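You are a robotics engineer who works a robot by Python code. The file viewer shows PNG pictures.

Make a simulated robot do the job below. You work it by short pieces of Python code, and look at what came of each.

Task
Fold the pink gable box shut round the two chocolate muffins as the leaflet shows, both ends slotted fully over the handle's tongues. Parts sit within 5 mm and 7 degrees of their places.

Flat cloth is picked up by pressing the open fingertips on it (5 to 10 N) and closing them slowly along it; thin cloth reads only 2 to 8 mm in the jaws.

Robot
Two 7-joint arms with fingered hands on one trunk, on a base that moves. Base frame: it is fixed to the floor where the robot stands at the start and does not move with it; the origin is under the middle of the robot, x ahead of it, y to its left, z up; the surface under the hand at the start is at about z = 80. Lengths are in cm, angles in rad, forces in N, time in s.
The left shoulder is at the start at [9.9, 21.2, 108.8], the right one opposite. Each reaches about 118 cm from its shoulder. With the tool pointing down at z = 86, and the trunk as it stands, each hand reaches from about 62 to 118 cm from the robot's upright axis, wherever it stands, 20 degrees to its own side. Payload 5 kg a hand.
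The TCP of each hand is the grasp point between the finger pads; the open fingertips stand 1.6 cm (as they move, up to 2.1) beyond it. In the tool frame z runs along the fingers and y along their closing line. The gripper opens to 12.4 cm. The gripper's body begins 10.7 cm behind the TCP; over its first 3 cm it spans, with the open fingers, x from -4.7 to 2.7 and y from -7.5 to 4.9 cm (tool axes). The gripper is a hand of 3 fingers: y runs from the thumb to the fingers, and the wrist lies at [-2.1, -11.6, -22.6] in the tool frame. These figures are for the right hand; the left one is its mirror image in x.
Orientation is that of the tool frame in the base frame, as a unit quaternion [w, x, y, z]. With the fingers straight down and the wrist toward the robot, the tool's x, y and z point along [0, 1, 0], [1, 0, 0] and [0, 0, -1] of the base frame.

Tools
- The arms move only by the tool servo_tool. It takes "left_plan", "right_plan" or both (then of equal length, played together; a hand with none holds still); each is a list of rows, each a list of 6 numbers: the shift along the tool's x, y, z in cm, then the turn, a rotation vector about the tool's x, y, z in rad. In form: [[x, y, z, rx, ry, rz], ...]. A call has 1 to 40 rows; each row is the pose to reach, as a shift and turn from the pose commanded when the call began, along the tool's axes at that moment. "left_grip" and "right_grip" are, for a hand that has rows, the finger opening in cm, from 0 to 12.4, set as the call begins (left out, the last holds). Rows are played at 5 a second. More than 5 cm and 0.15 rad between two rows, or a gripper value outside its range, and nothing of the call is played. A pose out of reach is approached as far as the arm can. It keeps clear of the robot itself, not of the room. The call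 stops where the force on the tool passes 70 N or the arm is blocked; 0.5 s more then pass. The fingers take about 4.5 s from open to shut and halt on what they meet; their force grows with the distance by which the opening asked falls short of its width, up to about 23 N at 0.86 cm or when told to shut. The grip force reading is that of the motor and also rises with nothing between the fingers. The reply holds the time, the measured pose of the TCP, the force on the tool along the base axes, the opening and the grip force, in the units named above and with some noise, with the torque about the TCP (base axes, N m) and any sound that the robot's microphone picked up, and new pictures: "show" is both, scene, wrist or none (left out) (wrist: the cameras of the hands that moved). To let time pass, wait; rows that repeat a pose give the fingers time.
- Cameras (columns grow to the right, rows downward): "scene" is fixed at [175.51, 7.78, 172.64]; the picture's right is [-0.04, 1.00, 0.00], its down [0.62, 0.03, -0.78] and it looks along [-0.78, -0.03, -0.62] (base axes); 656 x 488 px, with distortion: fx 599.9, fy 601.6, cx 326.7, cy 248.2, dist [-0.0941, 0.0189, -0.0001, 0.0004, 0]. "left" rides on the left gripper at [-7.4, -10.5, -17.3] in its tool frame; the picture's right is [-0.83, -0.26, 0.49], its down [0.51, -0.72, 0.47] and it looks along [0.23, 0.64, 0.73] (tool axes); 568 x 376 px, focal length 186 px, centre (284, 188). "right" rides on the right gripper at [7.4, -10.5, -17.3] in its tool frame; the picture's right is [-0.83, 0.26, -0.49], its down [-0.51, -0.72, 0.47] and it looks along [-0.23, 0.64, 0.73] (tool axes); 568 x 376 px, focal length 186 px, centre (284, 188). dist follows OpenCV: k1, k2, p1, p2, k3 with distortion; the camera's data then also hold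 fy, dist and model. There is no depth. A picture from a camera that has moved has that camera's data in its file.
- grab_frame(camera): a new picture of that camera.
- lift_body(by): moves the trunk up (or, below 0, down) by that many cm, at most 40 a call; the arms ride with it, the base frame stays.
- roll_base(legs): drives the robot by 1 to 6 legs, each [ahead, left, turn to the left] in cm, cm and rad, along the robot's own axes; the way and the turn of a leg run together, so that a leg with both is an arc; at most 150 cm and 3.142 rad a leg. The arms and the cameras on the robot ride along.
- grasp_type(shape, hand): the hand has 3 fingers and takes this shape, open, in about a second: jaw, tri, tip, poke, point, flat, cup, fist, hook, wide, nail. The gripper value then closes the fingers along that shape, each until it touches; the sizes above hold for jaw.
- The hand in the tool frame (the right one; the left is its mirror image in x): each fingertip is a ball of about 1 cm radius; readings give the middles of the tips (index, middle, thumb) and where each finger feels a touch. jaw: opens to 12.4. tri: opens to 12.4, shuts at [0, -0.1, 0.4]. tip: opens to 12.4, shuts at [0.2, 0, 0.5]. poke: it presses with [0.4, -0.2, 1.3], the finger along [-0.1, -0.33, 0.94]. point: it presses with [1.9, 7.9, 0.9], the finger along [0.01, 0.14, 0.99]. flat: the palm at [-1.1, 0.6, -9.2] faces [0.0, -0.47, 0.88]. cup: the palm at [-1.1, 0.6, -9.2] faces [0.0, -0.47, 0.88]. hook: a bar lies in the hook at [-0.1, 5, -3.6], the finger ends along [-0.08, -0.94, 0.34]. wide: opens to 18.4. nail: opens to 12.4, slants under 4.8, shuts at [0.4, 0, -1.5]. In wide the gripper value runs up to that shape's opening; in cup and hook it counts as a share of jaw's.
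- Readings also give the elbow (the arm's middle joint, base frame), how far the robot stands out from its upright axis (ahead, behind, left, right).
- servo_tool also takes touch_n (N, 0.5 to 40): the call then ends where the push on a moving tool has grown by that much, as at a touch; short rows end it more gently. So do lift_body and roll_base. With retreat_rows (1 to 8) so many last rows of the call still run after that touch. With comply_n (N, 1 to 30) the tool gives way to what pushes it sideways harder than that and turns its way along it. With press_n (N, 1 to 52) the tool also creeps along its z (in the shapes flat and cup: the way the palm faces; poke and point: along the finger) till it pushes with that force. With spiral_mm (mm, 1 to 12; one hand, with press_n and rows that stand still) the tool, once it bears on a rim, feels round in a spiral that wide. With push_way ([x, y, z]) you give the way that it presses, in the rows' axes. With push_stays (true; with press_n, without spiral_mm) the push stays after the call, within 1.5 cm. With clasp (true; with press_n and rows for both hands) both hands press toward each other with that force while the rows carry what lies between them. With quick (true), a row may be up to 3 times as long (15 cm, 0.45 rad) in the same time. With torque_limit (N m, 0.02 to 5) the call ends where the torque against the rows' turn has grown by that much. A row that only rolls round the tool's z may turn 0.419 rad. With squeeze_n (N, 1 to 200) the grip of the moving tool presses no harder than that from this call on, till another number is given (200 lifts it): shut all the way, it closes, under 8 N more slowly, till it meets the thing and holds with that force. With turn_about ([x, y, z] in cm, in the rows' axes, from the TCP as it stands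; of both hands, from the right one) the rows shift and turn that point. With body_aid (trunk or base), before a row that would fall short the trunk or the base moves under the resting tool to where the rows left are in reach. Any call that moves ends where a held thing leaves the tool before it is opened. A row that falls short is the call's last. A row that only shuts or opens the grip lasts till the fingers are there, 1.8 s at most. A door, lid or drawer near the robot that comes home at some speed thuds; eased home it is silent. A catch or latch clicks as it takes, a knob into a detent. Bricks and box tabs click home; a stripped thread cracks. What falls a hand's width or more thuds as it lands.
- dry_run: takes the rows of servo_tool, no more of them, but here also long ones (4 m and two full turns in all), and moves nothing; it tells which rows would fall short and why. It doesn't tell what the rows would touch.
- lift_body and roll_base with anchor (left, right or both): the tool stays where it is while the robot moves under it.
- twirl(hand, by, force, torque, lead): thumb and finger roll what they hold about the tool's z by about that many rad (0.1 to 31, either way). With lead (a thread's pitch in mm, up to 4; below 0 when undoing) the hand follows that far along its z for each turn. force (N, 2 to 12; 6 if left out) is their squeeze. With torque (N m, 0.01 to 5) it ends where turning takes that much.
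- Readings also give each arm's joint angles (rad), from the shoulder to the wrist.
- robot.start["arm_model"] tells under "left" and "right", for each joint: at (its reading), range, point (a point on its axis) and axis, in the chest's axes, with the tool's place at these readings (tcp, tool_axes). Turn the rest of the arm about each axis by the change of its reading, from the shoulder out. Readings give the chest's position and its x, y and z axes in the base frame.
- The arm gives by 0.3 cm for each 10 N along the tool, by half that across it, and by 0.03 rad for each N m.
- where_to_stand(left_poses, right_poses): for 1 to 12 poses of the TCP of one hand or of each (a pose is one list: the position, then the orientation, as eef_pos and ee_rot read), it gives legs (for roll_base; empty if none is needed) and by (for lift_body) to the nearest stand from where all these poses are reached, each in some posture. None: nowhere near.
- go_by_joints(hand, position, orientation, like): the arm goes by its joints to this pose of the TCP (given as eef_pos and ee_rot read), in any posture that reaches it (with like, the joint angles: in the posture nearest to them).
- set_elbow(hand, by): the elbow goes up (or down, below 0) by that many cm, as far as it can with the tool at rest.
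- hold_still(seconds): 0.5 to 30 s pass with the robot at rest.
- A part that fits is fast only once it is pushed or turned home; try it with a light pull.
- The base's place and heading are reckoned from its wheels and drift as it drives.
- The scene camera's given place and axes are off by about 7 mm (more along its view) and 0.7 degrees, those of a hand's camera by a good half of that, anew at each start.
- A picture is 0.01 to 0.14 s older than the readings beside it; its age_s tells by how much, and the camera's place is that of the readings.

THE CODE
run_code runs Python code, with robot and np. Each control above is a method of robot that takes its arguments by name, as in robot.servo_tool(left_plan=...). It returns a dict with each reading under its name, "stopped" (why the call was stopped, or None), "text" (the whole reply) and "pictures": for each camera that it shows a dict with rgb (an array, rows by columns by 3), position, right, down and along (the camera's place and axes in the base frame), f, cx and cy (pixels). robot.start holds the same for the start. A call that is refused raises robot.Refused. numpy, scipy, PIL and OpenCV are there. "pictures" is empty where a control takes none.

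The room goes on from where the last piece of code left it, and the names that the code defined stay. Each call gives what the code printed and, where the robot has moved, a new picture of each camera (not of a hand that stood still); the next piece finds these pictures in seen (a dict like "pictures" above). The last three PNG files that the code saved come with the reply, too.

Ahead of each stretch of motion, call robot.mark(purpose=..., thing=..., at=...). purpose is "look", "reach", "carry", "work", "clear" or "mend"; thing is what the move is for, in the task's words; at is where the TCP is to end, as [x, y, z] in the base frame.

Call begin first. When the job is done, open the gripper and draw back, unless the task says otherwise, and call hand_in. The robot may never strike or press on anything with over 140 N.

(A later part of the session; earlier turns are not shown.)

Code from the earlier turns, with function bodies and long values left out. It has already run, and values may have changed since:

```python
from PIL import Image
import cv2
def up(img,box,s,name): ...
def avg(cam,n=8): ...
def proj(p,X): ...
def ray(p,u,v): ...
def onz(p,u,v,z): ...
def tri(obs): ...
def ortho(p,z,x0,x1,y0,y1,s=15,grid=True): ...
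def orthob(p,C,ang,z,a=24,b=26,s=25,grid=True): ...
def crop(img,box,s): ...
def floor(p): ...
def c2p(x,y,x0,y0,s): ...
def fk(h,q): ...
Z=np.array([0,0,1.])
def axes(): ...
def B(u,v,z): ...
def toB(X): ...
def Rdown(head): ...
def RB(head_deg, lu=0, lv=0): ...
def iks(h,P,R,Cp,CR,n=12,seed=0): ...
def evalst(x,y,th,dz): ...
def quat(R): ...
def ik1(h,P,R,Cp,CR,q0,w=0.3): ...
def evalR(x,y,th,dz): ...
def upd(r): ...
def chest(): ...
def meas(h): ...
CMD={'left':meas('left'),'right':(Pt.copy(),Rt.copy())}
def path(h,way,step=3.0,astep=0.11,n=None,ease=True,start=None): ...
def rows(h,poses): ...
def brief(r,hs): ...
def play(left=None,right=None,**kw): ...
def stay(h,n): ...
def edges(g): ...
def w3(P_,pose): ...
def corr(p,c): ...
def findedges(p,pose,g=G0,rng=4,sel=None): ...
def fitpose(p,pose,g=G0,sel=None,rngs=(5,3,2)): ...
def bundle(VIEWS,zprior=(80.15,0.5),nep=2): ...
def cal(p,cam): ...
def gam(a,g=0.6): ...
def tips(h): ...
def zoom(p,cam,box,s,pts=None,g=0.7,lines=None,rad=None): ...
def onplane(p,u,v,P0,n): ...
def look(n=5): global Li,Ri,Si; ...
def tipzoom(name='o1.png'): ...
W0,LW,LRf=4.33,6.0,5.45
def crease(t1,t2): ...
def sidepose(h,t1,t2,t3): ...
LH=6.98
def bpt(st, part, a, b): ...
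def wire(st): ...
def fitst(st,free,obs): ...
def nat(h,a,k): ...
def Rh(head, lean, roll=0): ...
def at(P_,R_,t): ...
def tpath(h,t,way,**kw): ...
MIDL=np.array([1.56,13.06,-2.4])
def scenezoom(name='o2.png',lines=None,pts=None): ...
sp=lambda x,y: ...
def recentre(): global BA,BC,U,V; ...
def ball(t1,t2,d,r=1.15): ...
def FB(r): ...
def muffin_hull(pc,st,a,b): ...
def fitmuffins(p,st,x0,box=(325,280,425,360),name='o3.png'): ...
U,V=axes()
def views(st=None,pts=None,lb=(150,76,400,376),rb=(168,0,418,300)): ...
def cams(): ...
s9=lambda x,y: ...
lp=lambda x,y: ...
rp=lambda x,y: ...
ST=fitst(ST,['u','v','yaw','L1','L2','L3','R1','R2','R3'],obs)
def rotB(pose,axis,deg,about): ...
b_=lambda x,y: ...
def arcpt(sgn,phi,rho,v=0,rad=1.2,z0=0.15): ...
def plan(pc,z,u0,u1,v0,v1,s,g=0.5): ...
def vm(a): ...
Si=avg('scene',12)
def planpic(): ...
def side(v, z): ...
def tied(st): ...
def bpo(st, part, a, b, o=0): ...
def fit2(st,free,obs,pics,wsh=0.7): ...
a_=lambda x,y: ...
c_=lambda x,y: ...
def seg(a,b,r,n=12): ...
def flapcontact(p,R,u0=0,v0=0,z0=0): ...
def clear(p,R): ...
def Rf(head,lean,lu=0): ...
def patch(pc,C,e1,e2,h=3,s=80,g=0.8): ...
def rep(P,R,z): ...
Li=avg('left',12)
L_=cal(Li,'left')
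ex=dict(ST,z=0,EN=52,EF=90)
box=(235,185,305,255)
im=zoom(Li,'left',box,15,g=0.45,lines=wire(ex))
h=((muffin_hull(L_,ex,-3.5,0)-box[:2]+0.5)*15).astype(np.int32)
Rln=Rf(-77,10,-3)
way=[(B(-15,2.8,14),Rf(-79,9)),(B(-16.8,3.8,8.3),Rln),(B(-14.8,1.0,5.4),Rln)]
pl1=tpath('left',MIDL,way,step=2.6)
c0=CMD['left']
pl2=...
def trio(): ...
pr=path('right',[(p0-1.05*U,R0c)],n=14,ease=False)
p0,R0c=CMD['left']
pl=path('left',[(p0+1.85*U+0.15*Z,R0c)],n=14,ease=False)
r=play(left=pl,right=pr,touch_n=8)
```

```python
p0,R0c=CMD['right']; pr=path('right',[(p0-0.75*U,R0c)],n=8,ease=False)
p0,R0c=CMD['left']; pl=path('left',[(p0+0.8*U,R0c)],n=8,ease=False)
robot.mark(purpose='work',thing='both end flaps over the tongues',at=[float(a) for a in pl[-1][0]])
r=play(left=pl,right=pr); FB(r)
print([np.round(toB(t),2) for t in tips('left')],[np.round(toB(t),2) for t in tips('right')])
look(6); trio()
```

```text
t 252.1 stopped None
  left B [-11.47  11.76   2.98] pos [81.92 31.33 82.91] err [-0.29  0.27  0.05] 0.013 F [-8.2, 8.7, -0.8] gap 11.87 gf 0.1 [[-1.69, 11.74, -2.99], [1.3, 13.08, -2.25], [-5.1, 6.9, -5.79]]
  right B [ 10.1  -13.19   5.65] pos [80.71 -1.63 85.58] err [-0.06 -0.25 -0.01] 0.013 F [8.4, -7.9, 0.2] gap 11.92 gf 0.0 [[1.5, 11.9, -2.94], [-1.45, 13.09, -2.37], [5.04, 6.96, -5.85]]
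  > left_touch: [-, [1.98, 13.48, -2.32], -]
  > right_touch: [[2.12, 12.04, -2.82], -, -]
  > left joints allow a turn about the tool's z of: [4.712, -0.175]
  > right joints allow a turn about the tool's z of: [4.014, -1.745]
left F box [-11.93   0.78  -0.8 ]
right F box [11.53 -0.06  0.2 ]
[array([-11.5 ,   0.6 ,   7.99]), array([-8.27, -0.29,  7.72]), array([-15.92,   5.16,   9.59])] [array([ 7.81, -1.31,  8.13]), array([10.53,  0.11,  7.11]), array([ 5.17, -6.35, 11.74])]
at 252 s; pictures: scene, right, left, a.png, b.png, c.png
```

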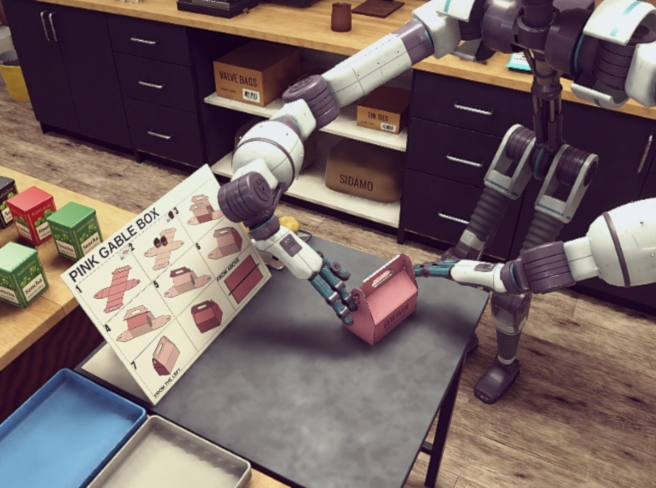

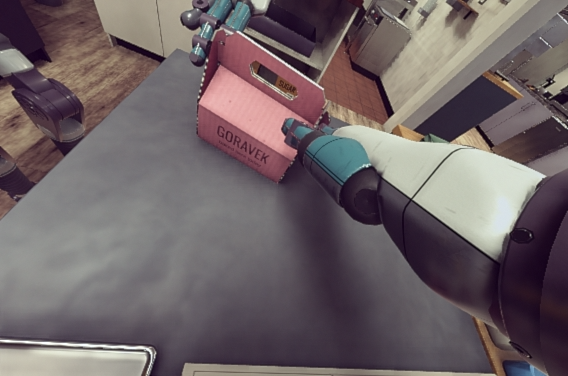

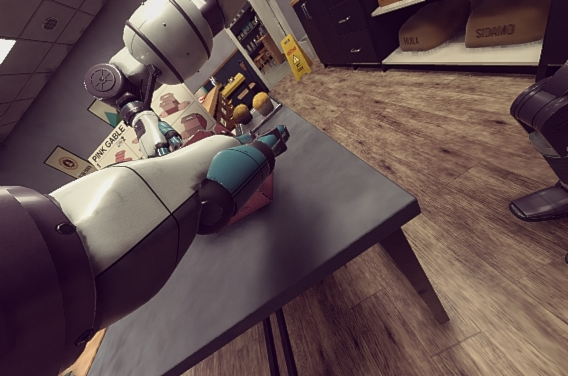

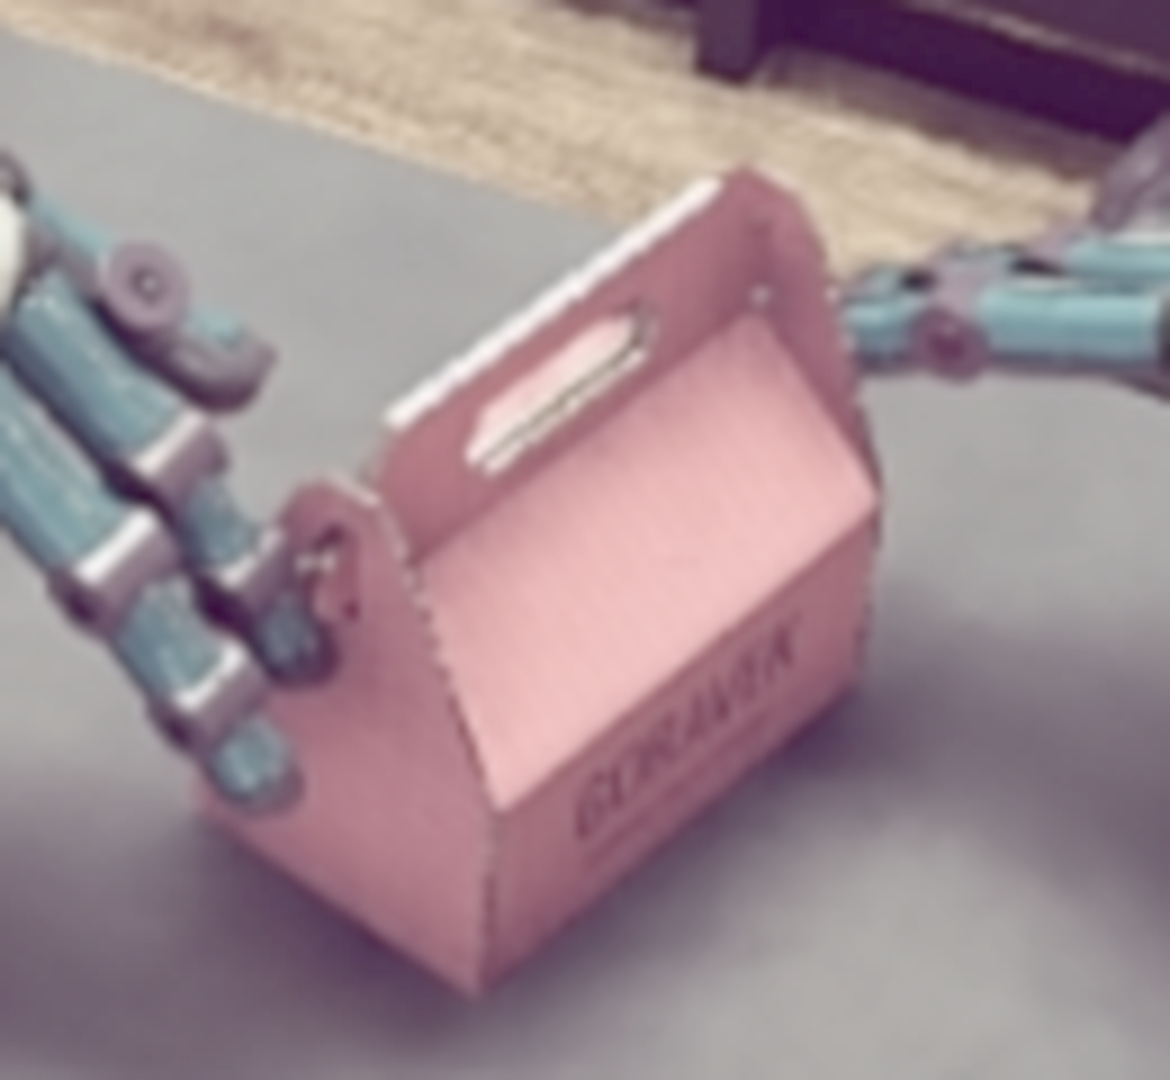

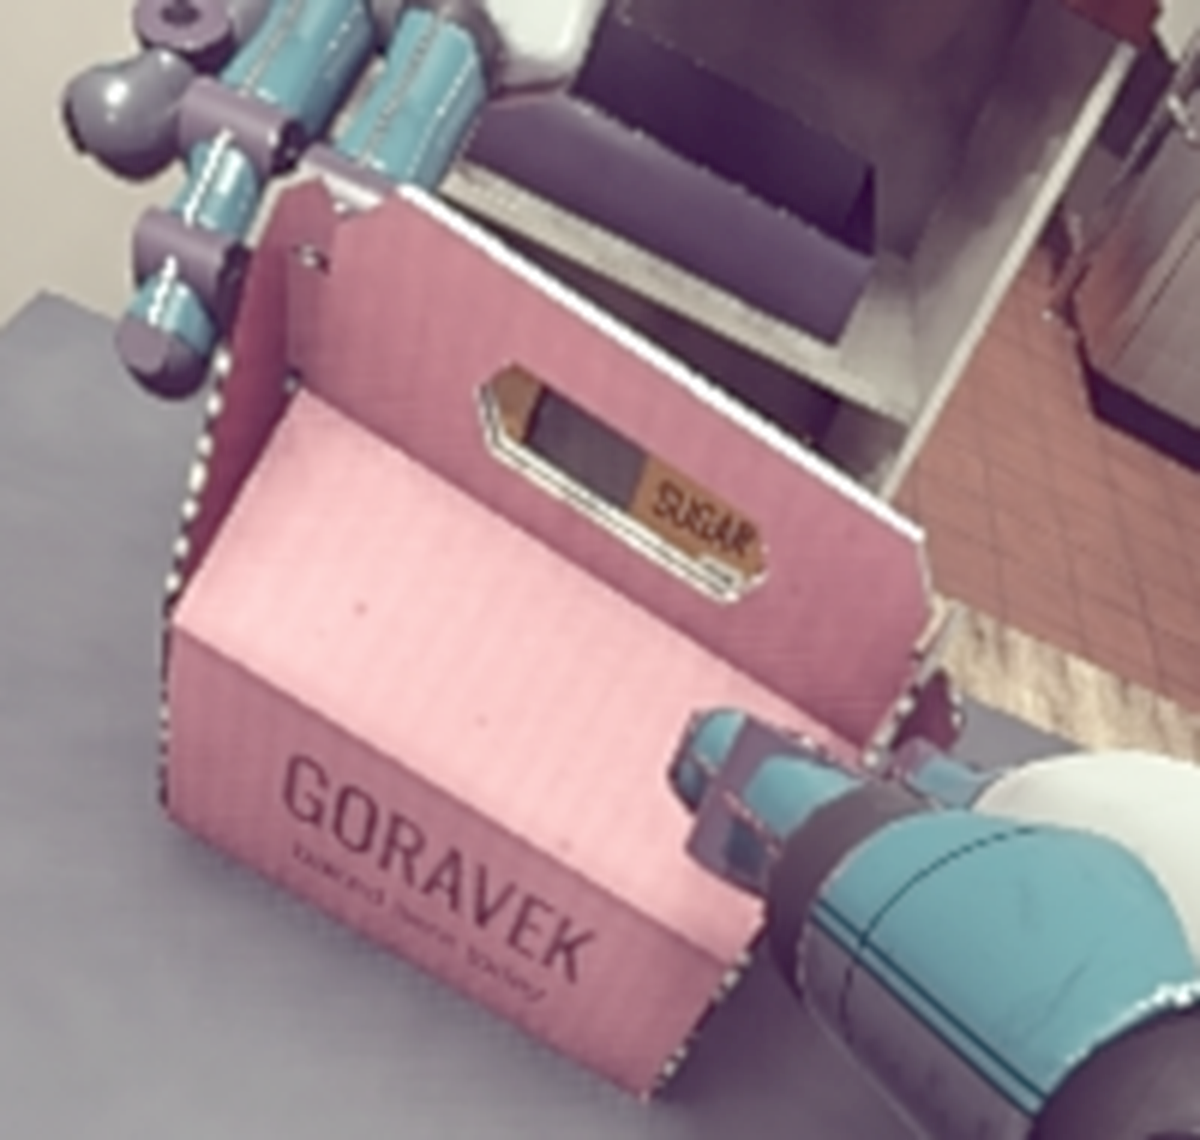

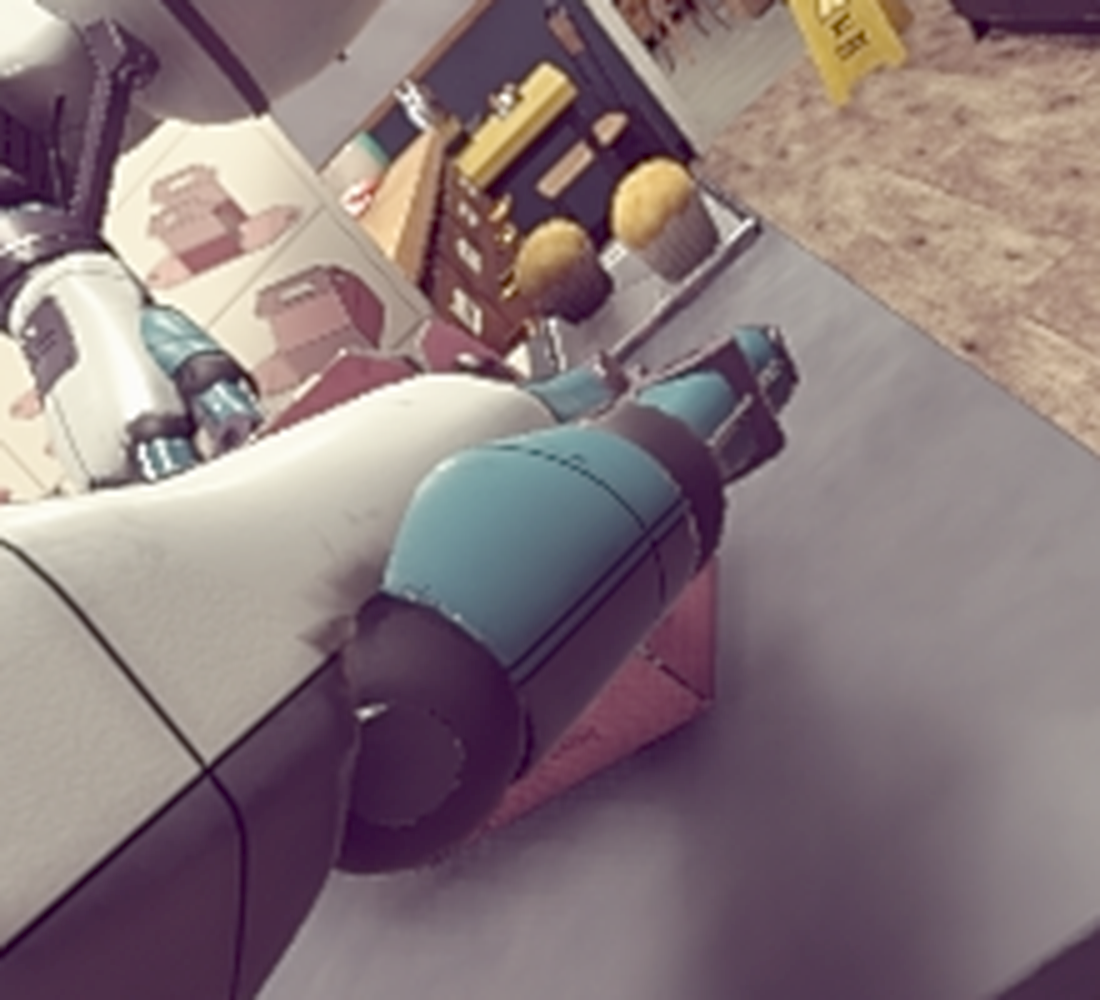

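```python
S_,R_=cal(Si,'scene'),cal(Ri,'right')
a_=lambda x,y:c2p(x,y,320,235,9); b_=lambda x,y:c2p(x,y,170,0,6)
HP=[(6.98,0),(6.98,0.35),(8.05,0.35),(8.55,0.85),(8.55,1.6),(7.5,2.4),(6.68,2.4),(6.68,3.15),(5.6,4.45)]; HP=HP+[(-a,b) for a,b in HP[::-1]]
obs=[(0,('L1',LH,0,.1),a_(482,993)),(0,('L1',LH,LW,.1),a_(502,812)),(0,('L1',-LH,LW,.1),a_(873,494)),(0,('L1',-LH,0,.1),a_(857,680)),(0,('L3',5.6,4.45,-.1),a_(392,420)),(0,('L3',-5.6,4.45,-.1),a_(718,182)),(0,('L2',-LH,LRf,.1),a_(752,312)),(0,('EN',-.75,13.08),a_(742,165)),(0,('EF',-.75,13.08),a_(328,480)),(0,('EF',.75,13.08),a_(376,503)),
(1,('R1',LH,0,.1),b_(645,1098)),(1,('R1',-LH,0,.1),b_(170,818)),(1,('R1',LH,LW,.1),b_(728,965)),(1,('R1',-LH,LW,.1),b_(174,622)),(1,('R2',-LH,LRf,.1),b_(301,391)),(1,('R3',-5.6,4.45),b_(400,190)),(1,('R3',5.6,4.45),b_(920,537)),(1,('EN',.75,13.08,-.1),b_(322,181)),(1,('EN',-.75,13.08,-.1),b_(283,194))]
st=fit2(dict(ST,z=0,EN=87,EF=90,d=0),['u','v','z','yaw','roll','pitch','av','az','tilt','EN','EF'],obs,[S_,R_])
print('near tongue',toB(bpt(st,'L3',-8.2,1.9)),toB(bpt(st,'R3',-8.2,1.9)),'flap top',toB(bpt(st,'EN',0,13.08)))
Image.fromarray(zoom(Ri,'right',(170,0,370,190),6,g=0.7,lines=wire(st))).save('b.png')
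Rl2=Rf(-80,27,0)
CMD['left']=(CMD['left'][0],Rln)
print(toB(CMD['left'][0]+Rln@MIDL))
print(robot.dry_run(left_plan=rows('left',[at(B(-9.3,0,8),Rln,MIDL),at(B(-9.9,-0.6,12.3),Rl2,MIDL),at(B(-7.3,-0.6,10.3),Rl2,MIDL)]))['text'])
```

```text
{'u': (-0.2, 0.07), 'v': (-0.66, 0.08), 'z': (0.25, 0.05), 'yaw': (1.5, 0.16), 'roll': (0.34, 0.29), 'pitch': (0.96, 0.13), 'av': (-0.02, 0.04), 'az': (9.7, 0.03), 'tilt': (-0.34, 0.76), 'EN': (87.89, 0.17), 'EF': (89.85, 0.34)} shift [ 0.2  0.7  0.  -0.2] res [ 0.6  0.2 -0.8 -0.1  0.2  0.5  0.1  0.1  0.7  0.3 -0.1  0.3 -0.5 -0.9
  0.1 -0.3 -0.3 -0.7  0.   0.3 -0.8  0.  -0.   0.5  0.8 -0.3  0.3  0.2
  0.3 -0.  -0.3  0.2 -0.7  0.1  0.7 -0.5 -0.3  0. ]
near tongue [-8.20406889 -0.83763539 11.98706685] [-8.19730666 -1.09754297 11.98554336] flap top [-7.5757248  -0.92737286 13.59253167]
[-7.00728366 -0.01192313  7.7811016 ]
every row is in reach
left fingertips at the last pose, as now bent (base frame): [[74.9, 22.3, 90.3], [76.5, 19.5, 90.4], [75.0, 28.9, 90.6]]
at 252 s; pictures: scene, b.png
```

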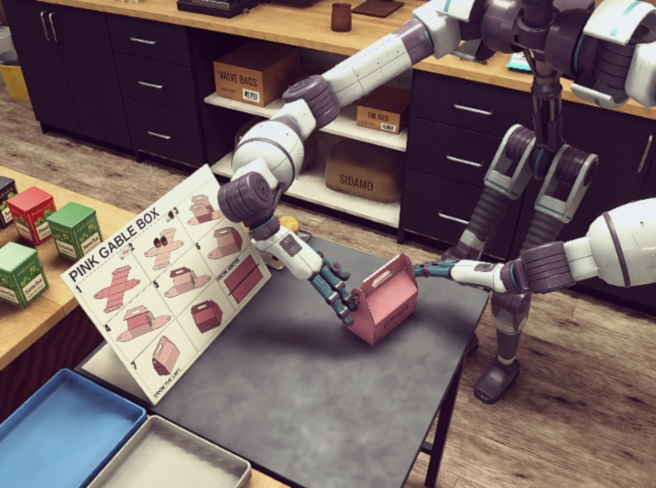

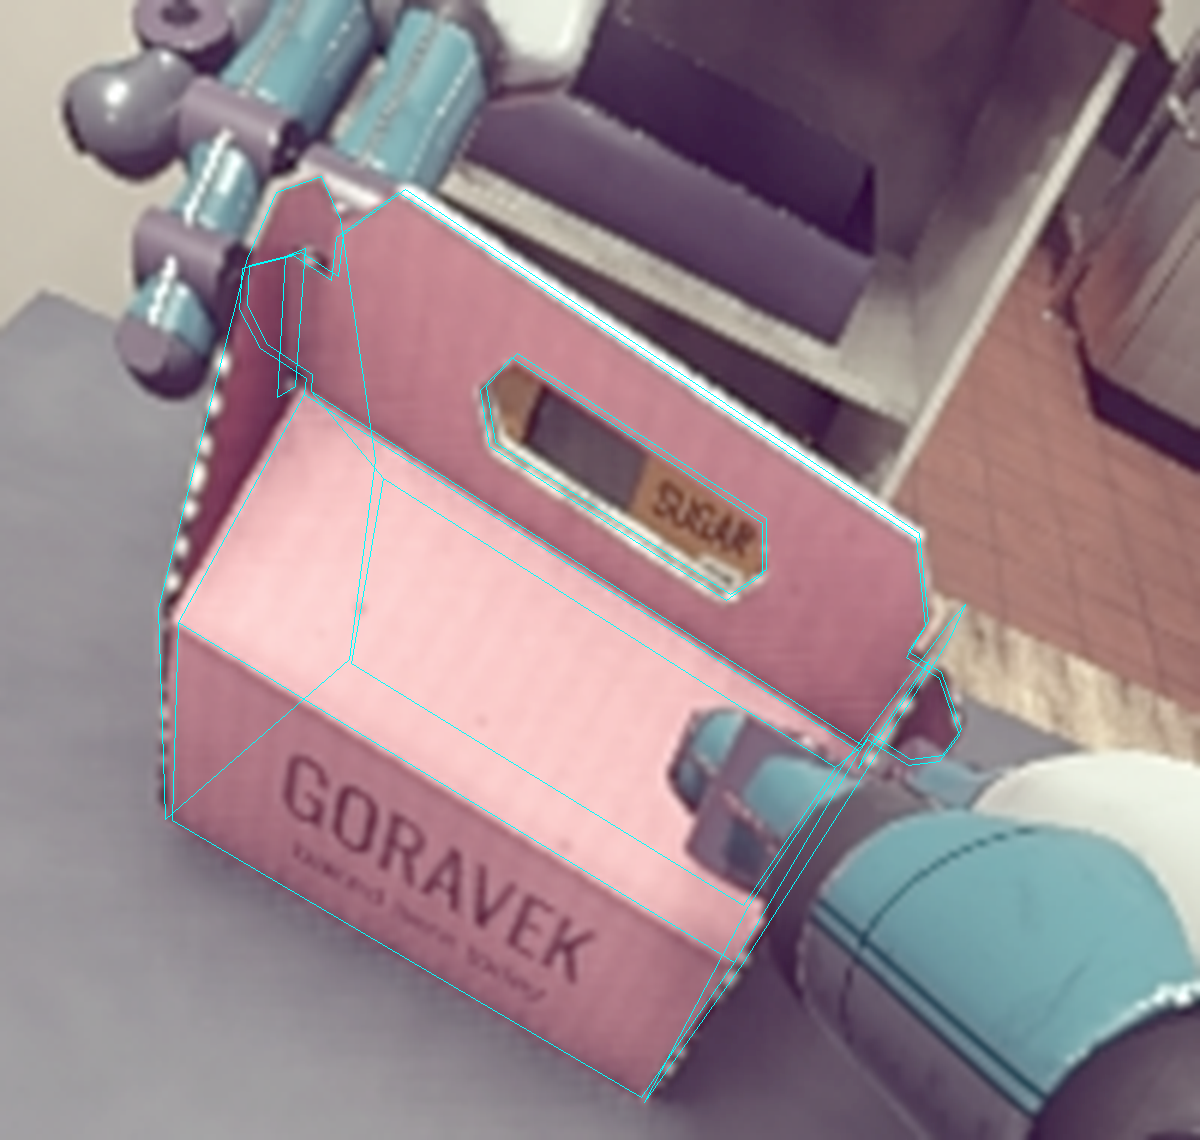

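```python
p0,R0c=CMD['right']
pl1=tpath('left',MIDL,[(B(-8.3,-0.1,7.8),Rln),(B(-9.5,-0.4,8.0),Rln)],n=5,ease=False)
c0=CMD['left']; CMD['left']=pl1[-1]
pl2=tpath('left',MIDL,[(B(-10.1,-1.3,12.2),Rl2)],n=6); CMD['left']=c0
pr=path('right',[(p0+0.75*U,R0c)],n=3,ease=False); pr+=[pr[-1]]*8
robot.mark(purpose='mend',thing='near end flap of the pink gable box',at=[float(a) for a in pl2[-1][0]])
r=play(left=pl1+pl2,right=pr); FB(r)
print([np.round(toB(t),2) for t in tips('left')],[np.round(toB(t),2) for t in tips('right')])
look(6); trio()
Image.fromarray(zoom(Si,'scene',(320,235,450,355),9,g=0.6,lines=wire(dict(st,z=0,pitch=0,roll=0,EN=82)),pts=list(tips('left')[:2]))).save('a.png')
```

```text
t 255.0 stopped None
  left B [-13.28   8.98   4.23] pos [78.7  30.53 84.16] err [ 0.25 -0.01  0.1 ] 0.006 F [-0.6, 1.2, 0.0] gap 11.87 gf 0.1 [[-1.69, 11.74, -2.99], [1.43, 13.33, -2.72], [-5.1, 6.9, -5.79]]
  right B [ 10.49 -12.98   5.6 ] pos [81.13 -1.74 85.53] err [-0.19  0.15 -0.06] 0.037 F [-0.2, 0.1, 0.6] gap 0.01 gf 0.0 [[1.62, 11.91, -3.09], [-1.45, 13.09, -2.37], [5.04, 6.96, -5.85]]
  > left_touch: [-, [2.1, 13.54, -3.18], -]
  > left joints allow a turn about the tool's z of: [6.283, -2.967]
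  > right joints allow a turn about the tool's z of: [4.189, -1.047]
left F box [-1.26  0.47  0.  ]
right F box [-0.21 -0.06  0.6 ]
[array([-13.4,  -0.3,  12.2]), array([-10.06,  -1.27,  12.69]), array([-17.73,   4.6 ,  12.48])] [array([ 7.49, -1.22,  8.2 ]), array([10.25,  0.32,  7.04]), array([ 5.18, -6.39, 11.64])]
at 255 s; pictures: scene, right, left, b.png, c.png, a.png
```

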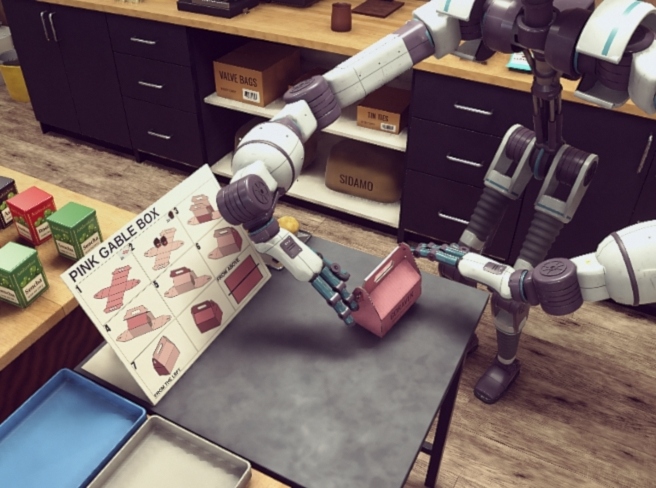

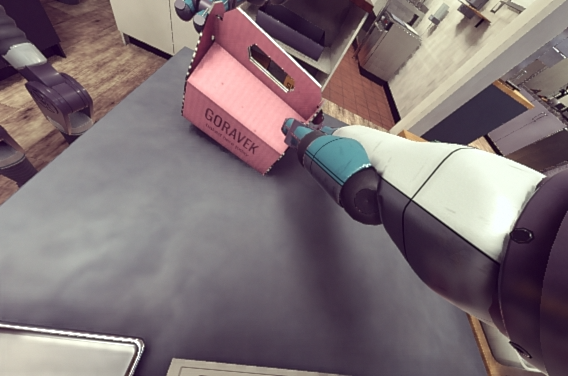

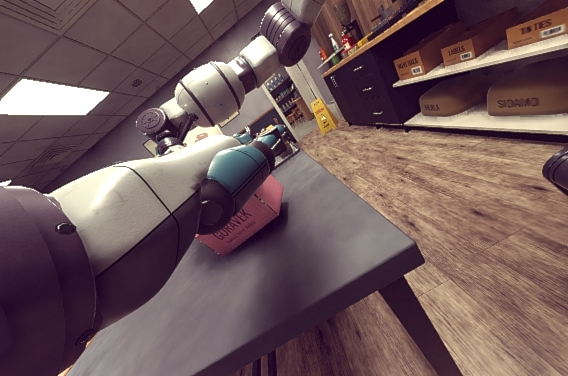

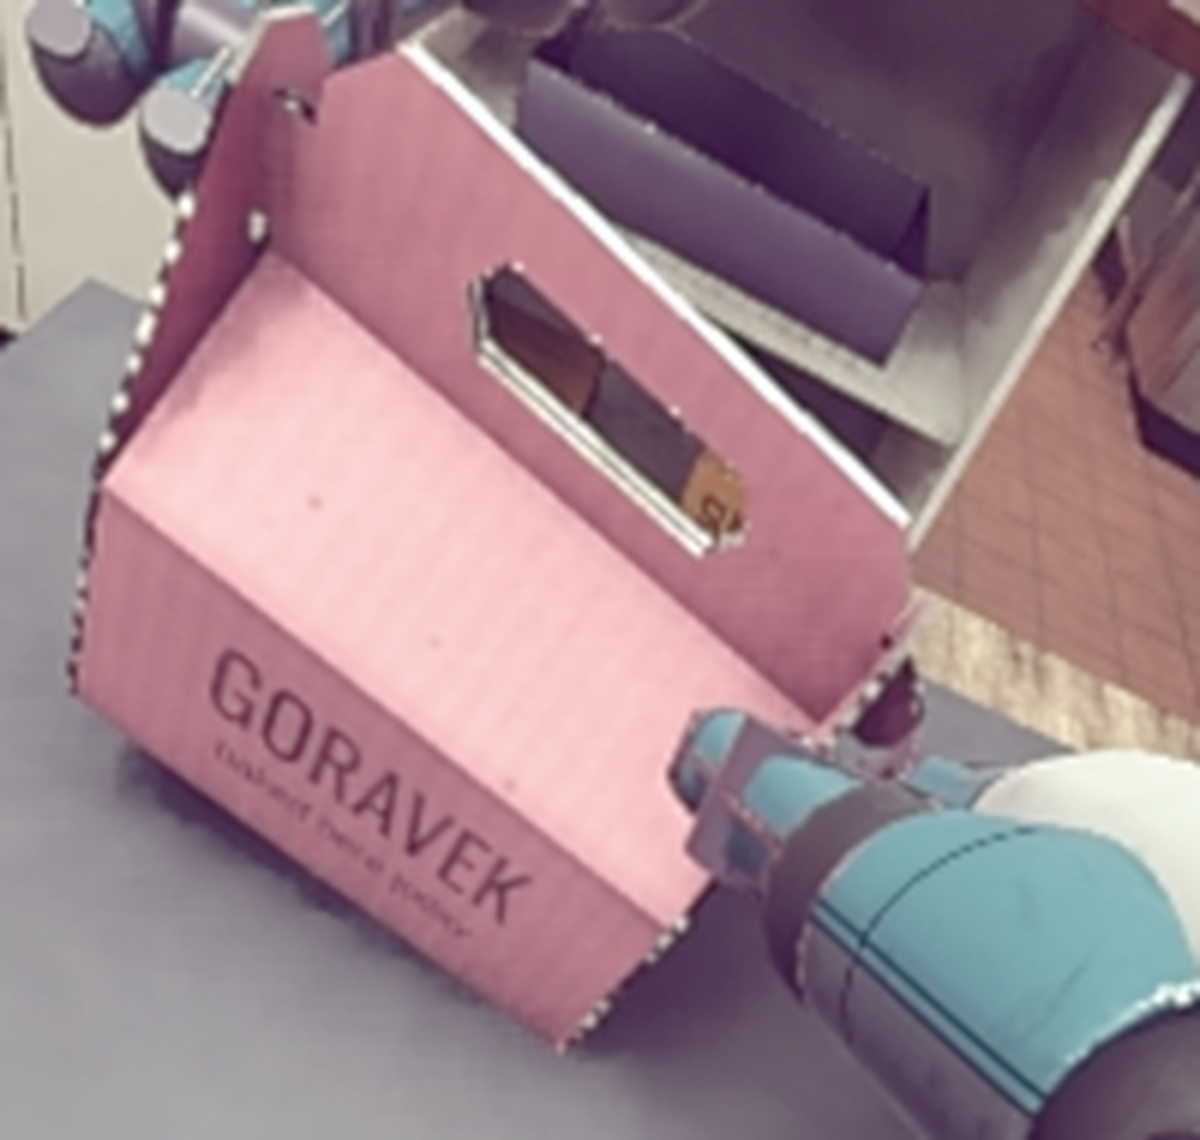

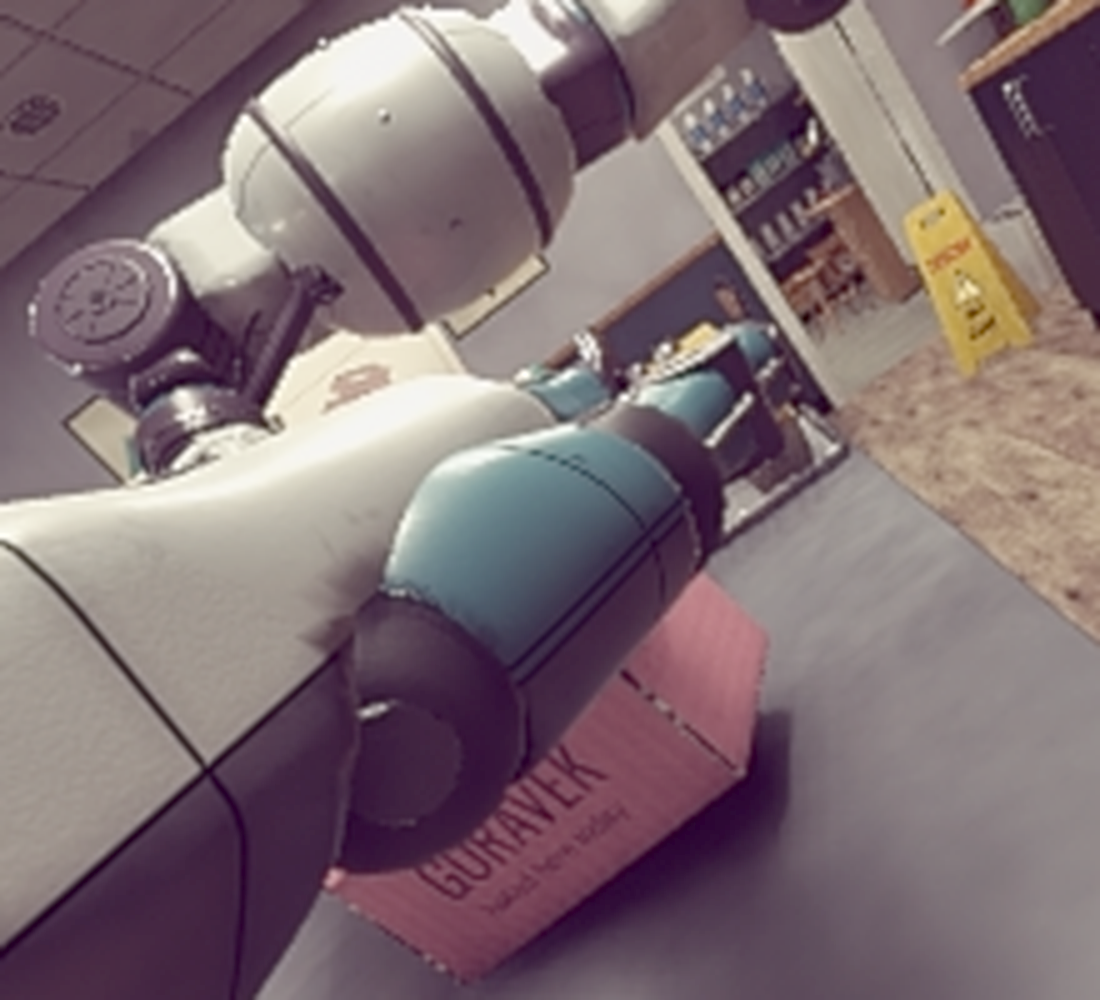

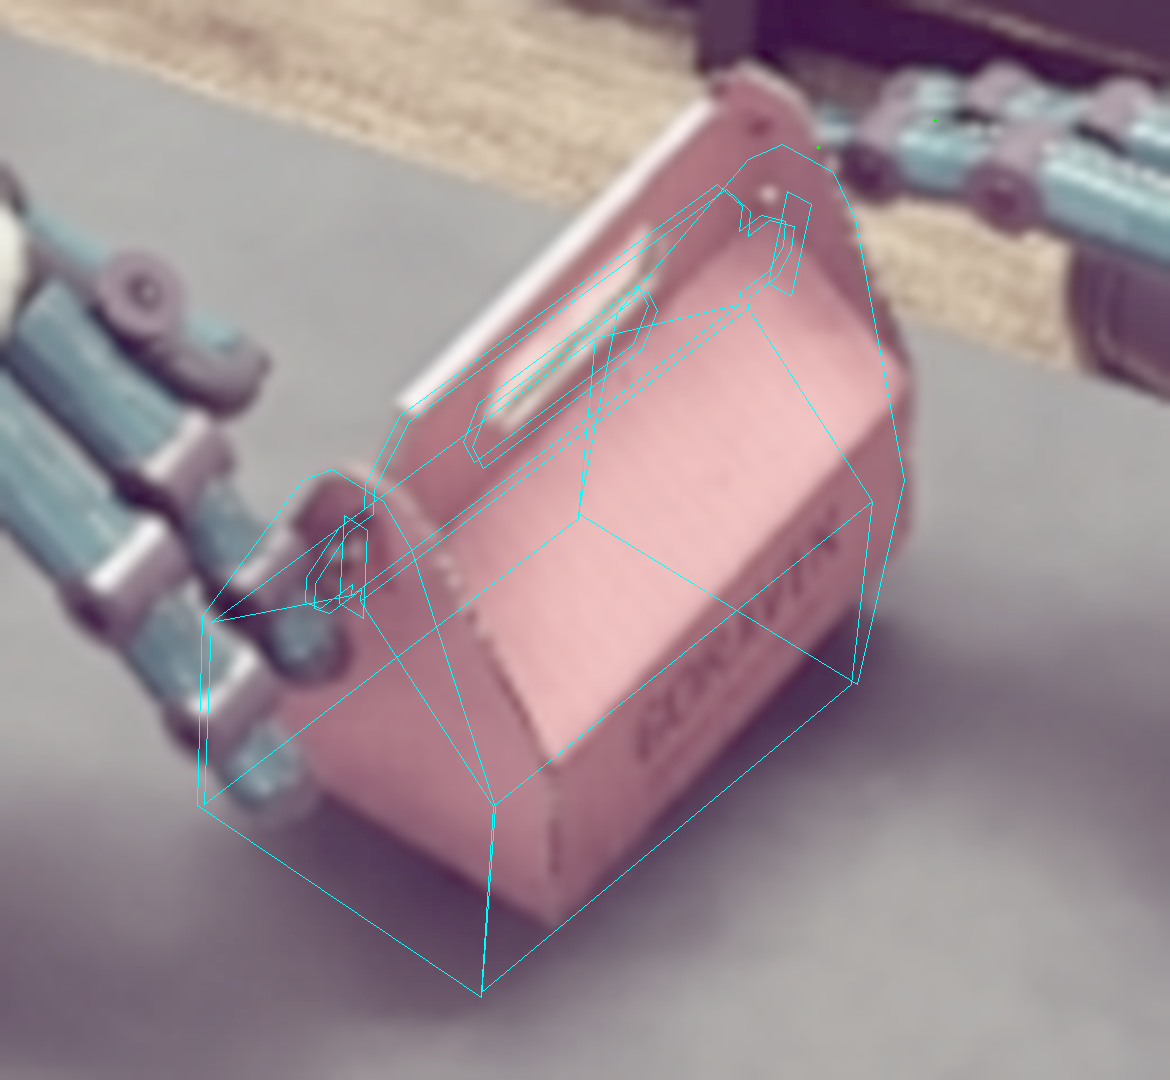

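```python
S_,R_,L_=cal(Si,'scene'),cal(Ri,'right'),cal(Li,'left')
c_=lambda x,y:c2p(x,y,130,60,5)
obs=[(0,('L1',LH,0,.1),a_(556,926)),(0,('L1',LH,LW,.1),a_(560,762)),(0,('L1',-LH,LW,.1),a_(906,378)),(0,('L1',-LH,0,.1),a_(903,552)),(0,('L3',5.6,4.45,-.1),a_(403,408)),(0,('L3',-5.6,4.45,-.1),a_(708,100)),(0,('EN',-.75,13.08),a_(742,62)),
(1,('R1',LH,0,.1),b_(556,1047)),(1,('R1',-LH,0,.1),b_(80,697)),(1,('R1',LH,LW,.1),b_(667,922)),(1,('R1',-LH,LW,.1),b_(106,482)),(1,('R2',-LH,LRf,.1),b_(271,246)),(1,('R3',-5.6,4.45),b_(403,45)),(1,('R3',5.6,4.45),b_(908,525)),(1,('EN',.75,13.08,-.1),b_(314,12)),(1,('EN',-.75,13.08,-.1),b_(268,22)),
(2,('L1',LH,0,.1),c_(466,983)),(2,('L1',-LH,0,.1),c_(742,775)),(2,('EN',-4.43,0,.1),c_(766,635))]
st2=fit2(dict(st,pitch=10,roll=8,z=1.5),['u','v','z','yaw','roll','pitch','EN'],obs,[S_,R_,L_])
for a,b in[(7,4.4),(7,-4.4),(-7,4.4),(-7,-4.4)]: print(a,b,np.round(toB(bpt(st2,'base',a,b)),2))
print('tongue bottom',np.round(toB(bpt(st2,'L3',-8.3,0.6)),2),'far flap at finger',np.round(toB(bpt(st2,'EF',0,8)),2))
print(toB(meas('left')[0]+meas('left')[1]@np.array([2.1,13.54,-3.18])))
```

```text
{'u': (-2.91, 0.07), 'v': (-1.13, 0.07), 'z': (1.31, 0.04), 'yaw': (4.34, 0.19), 'roll': (0.63, 0.26), 'pitch': (9.67, 0.13), 'EN': (87.47, 0.16)} shift [-0.3  0.6 -0.1  0.  -0.1  0.2] res [ 0.9 -0.4 -1.3  0.  -0.4  0.2  0.4 -0.8  0.8 -0.3  0.2  0.4 -0.4  0.5
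  0.  -0.3 -0.4 -0.1  0.4  0.5  0.2  0.5  0.   0.3  0.2  0.5 -0.7 -0.8
  0.5 -0.4 -0.2 -0.3  0.4 -0.3 -0.9  0.1  0.5  0. ]
7 4.4 [3.65 3.78 0.33]
7 -4.4 [ 4.3  -5.    0.24]
-7 4.4 [-10.11   2.73   2.68]
-7 -4.4 [-9.46 -6.04  2.59]
tongue bottom [-9.36 -1.63 12.87] far flap at finger [ 5.46 -0.59  8.15]
[-9.40549991 -1.13178049 13.20410398]
at 255 s; pictures: none, as the robot has not moved
```

```python
pl=tpath('left',MIDL,[(B(-10.0,-1.2,8.5),Rl2)],n=10)
robot.mark(purpose='mend',thing='pink gable box',at=[float(a) for a in pl[-1][0]])
r=play(left=pl); FB(r)
print([np.round(toB(t),2) for t in tips('left')],[np.round(toB(t),2) for t in tips('right')])
look(6); trio()
```

```text
t 257.6 stopped None
  left B [-13.16   9.04   0.62] pos [78.83 30.49 80.55] err [ 0.24 -0.05  0.19] 0.008 F [-0.9, 0.8, 0.1] gap 11.87 gf 0.0 [[-1.69, 11.74, -2.99], [1.46, 13.11, -2.41], [-5.1, 6.9, -5.79]]
  > left joints allow a turn about the tool's z of: [4.363, -3.142]
left F box [-1.2  -0.03  0.1 ]
right F box [-0.56  0.3   0.2 ]
[array([-13.24,  -0.22,   8.61]), array([-9.88, -1.12,  8.73]), array([-17.59,   4.66,   8.88])] [array([ 7.52, -1.23,  8.06]), array([10.26,  0.33,  7.03]), array([ 5.19, -6.38, 11.63])]
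at 258 s; pictures: scene, left, a.png, b.png, c.png
```

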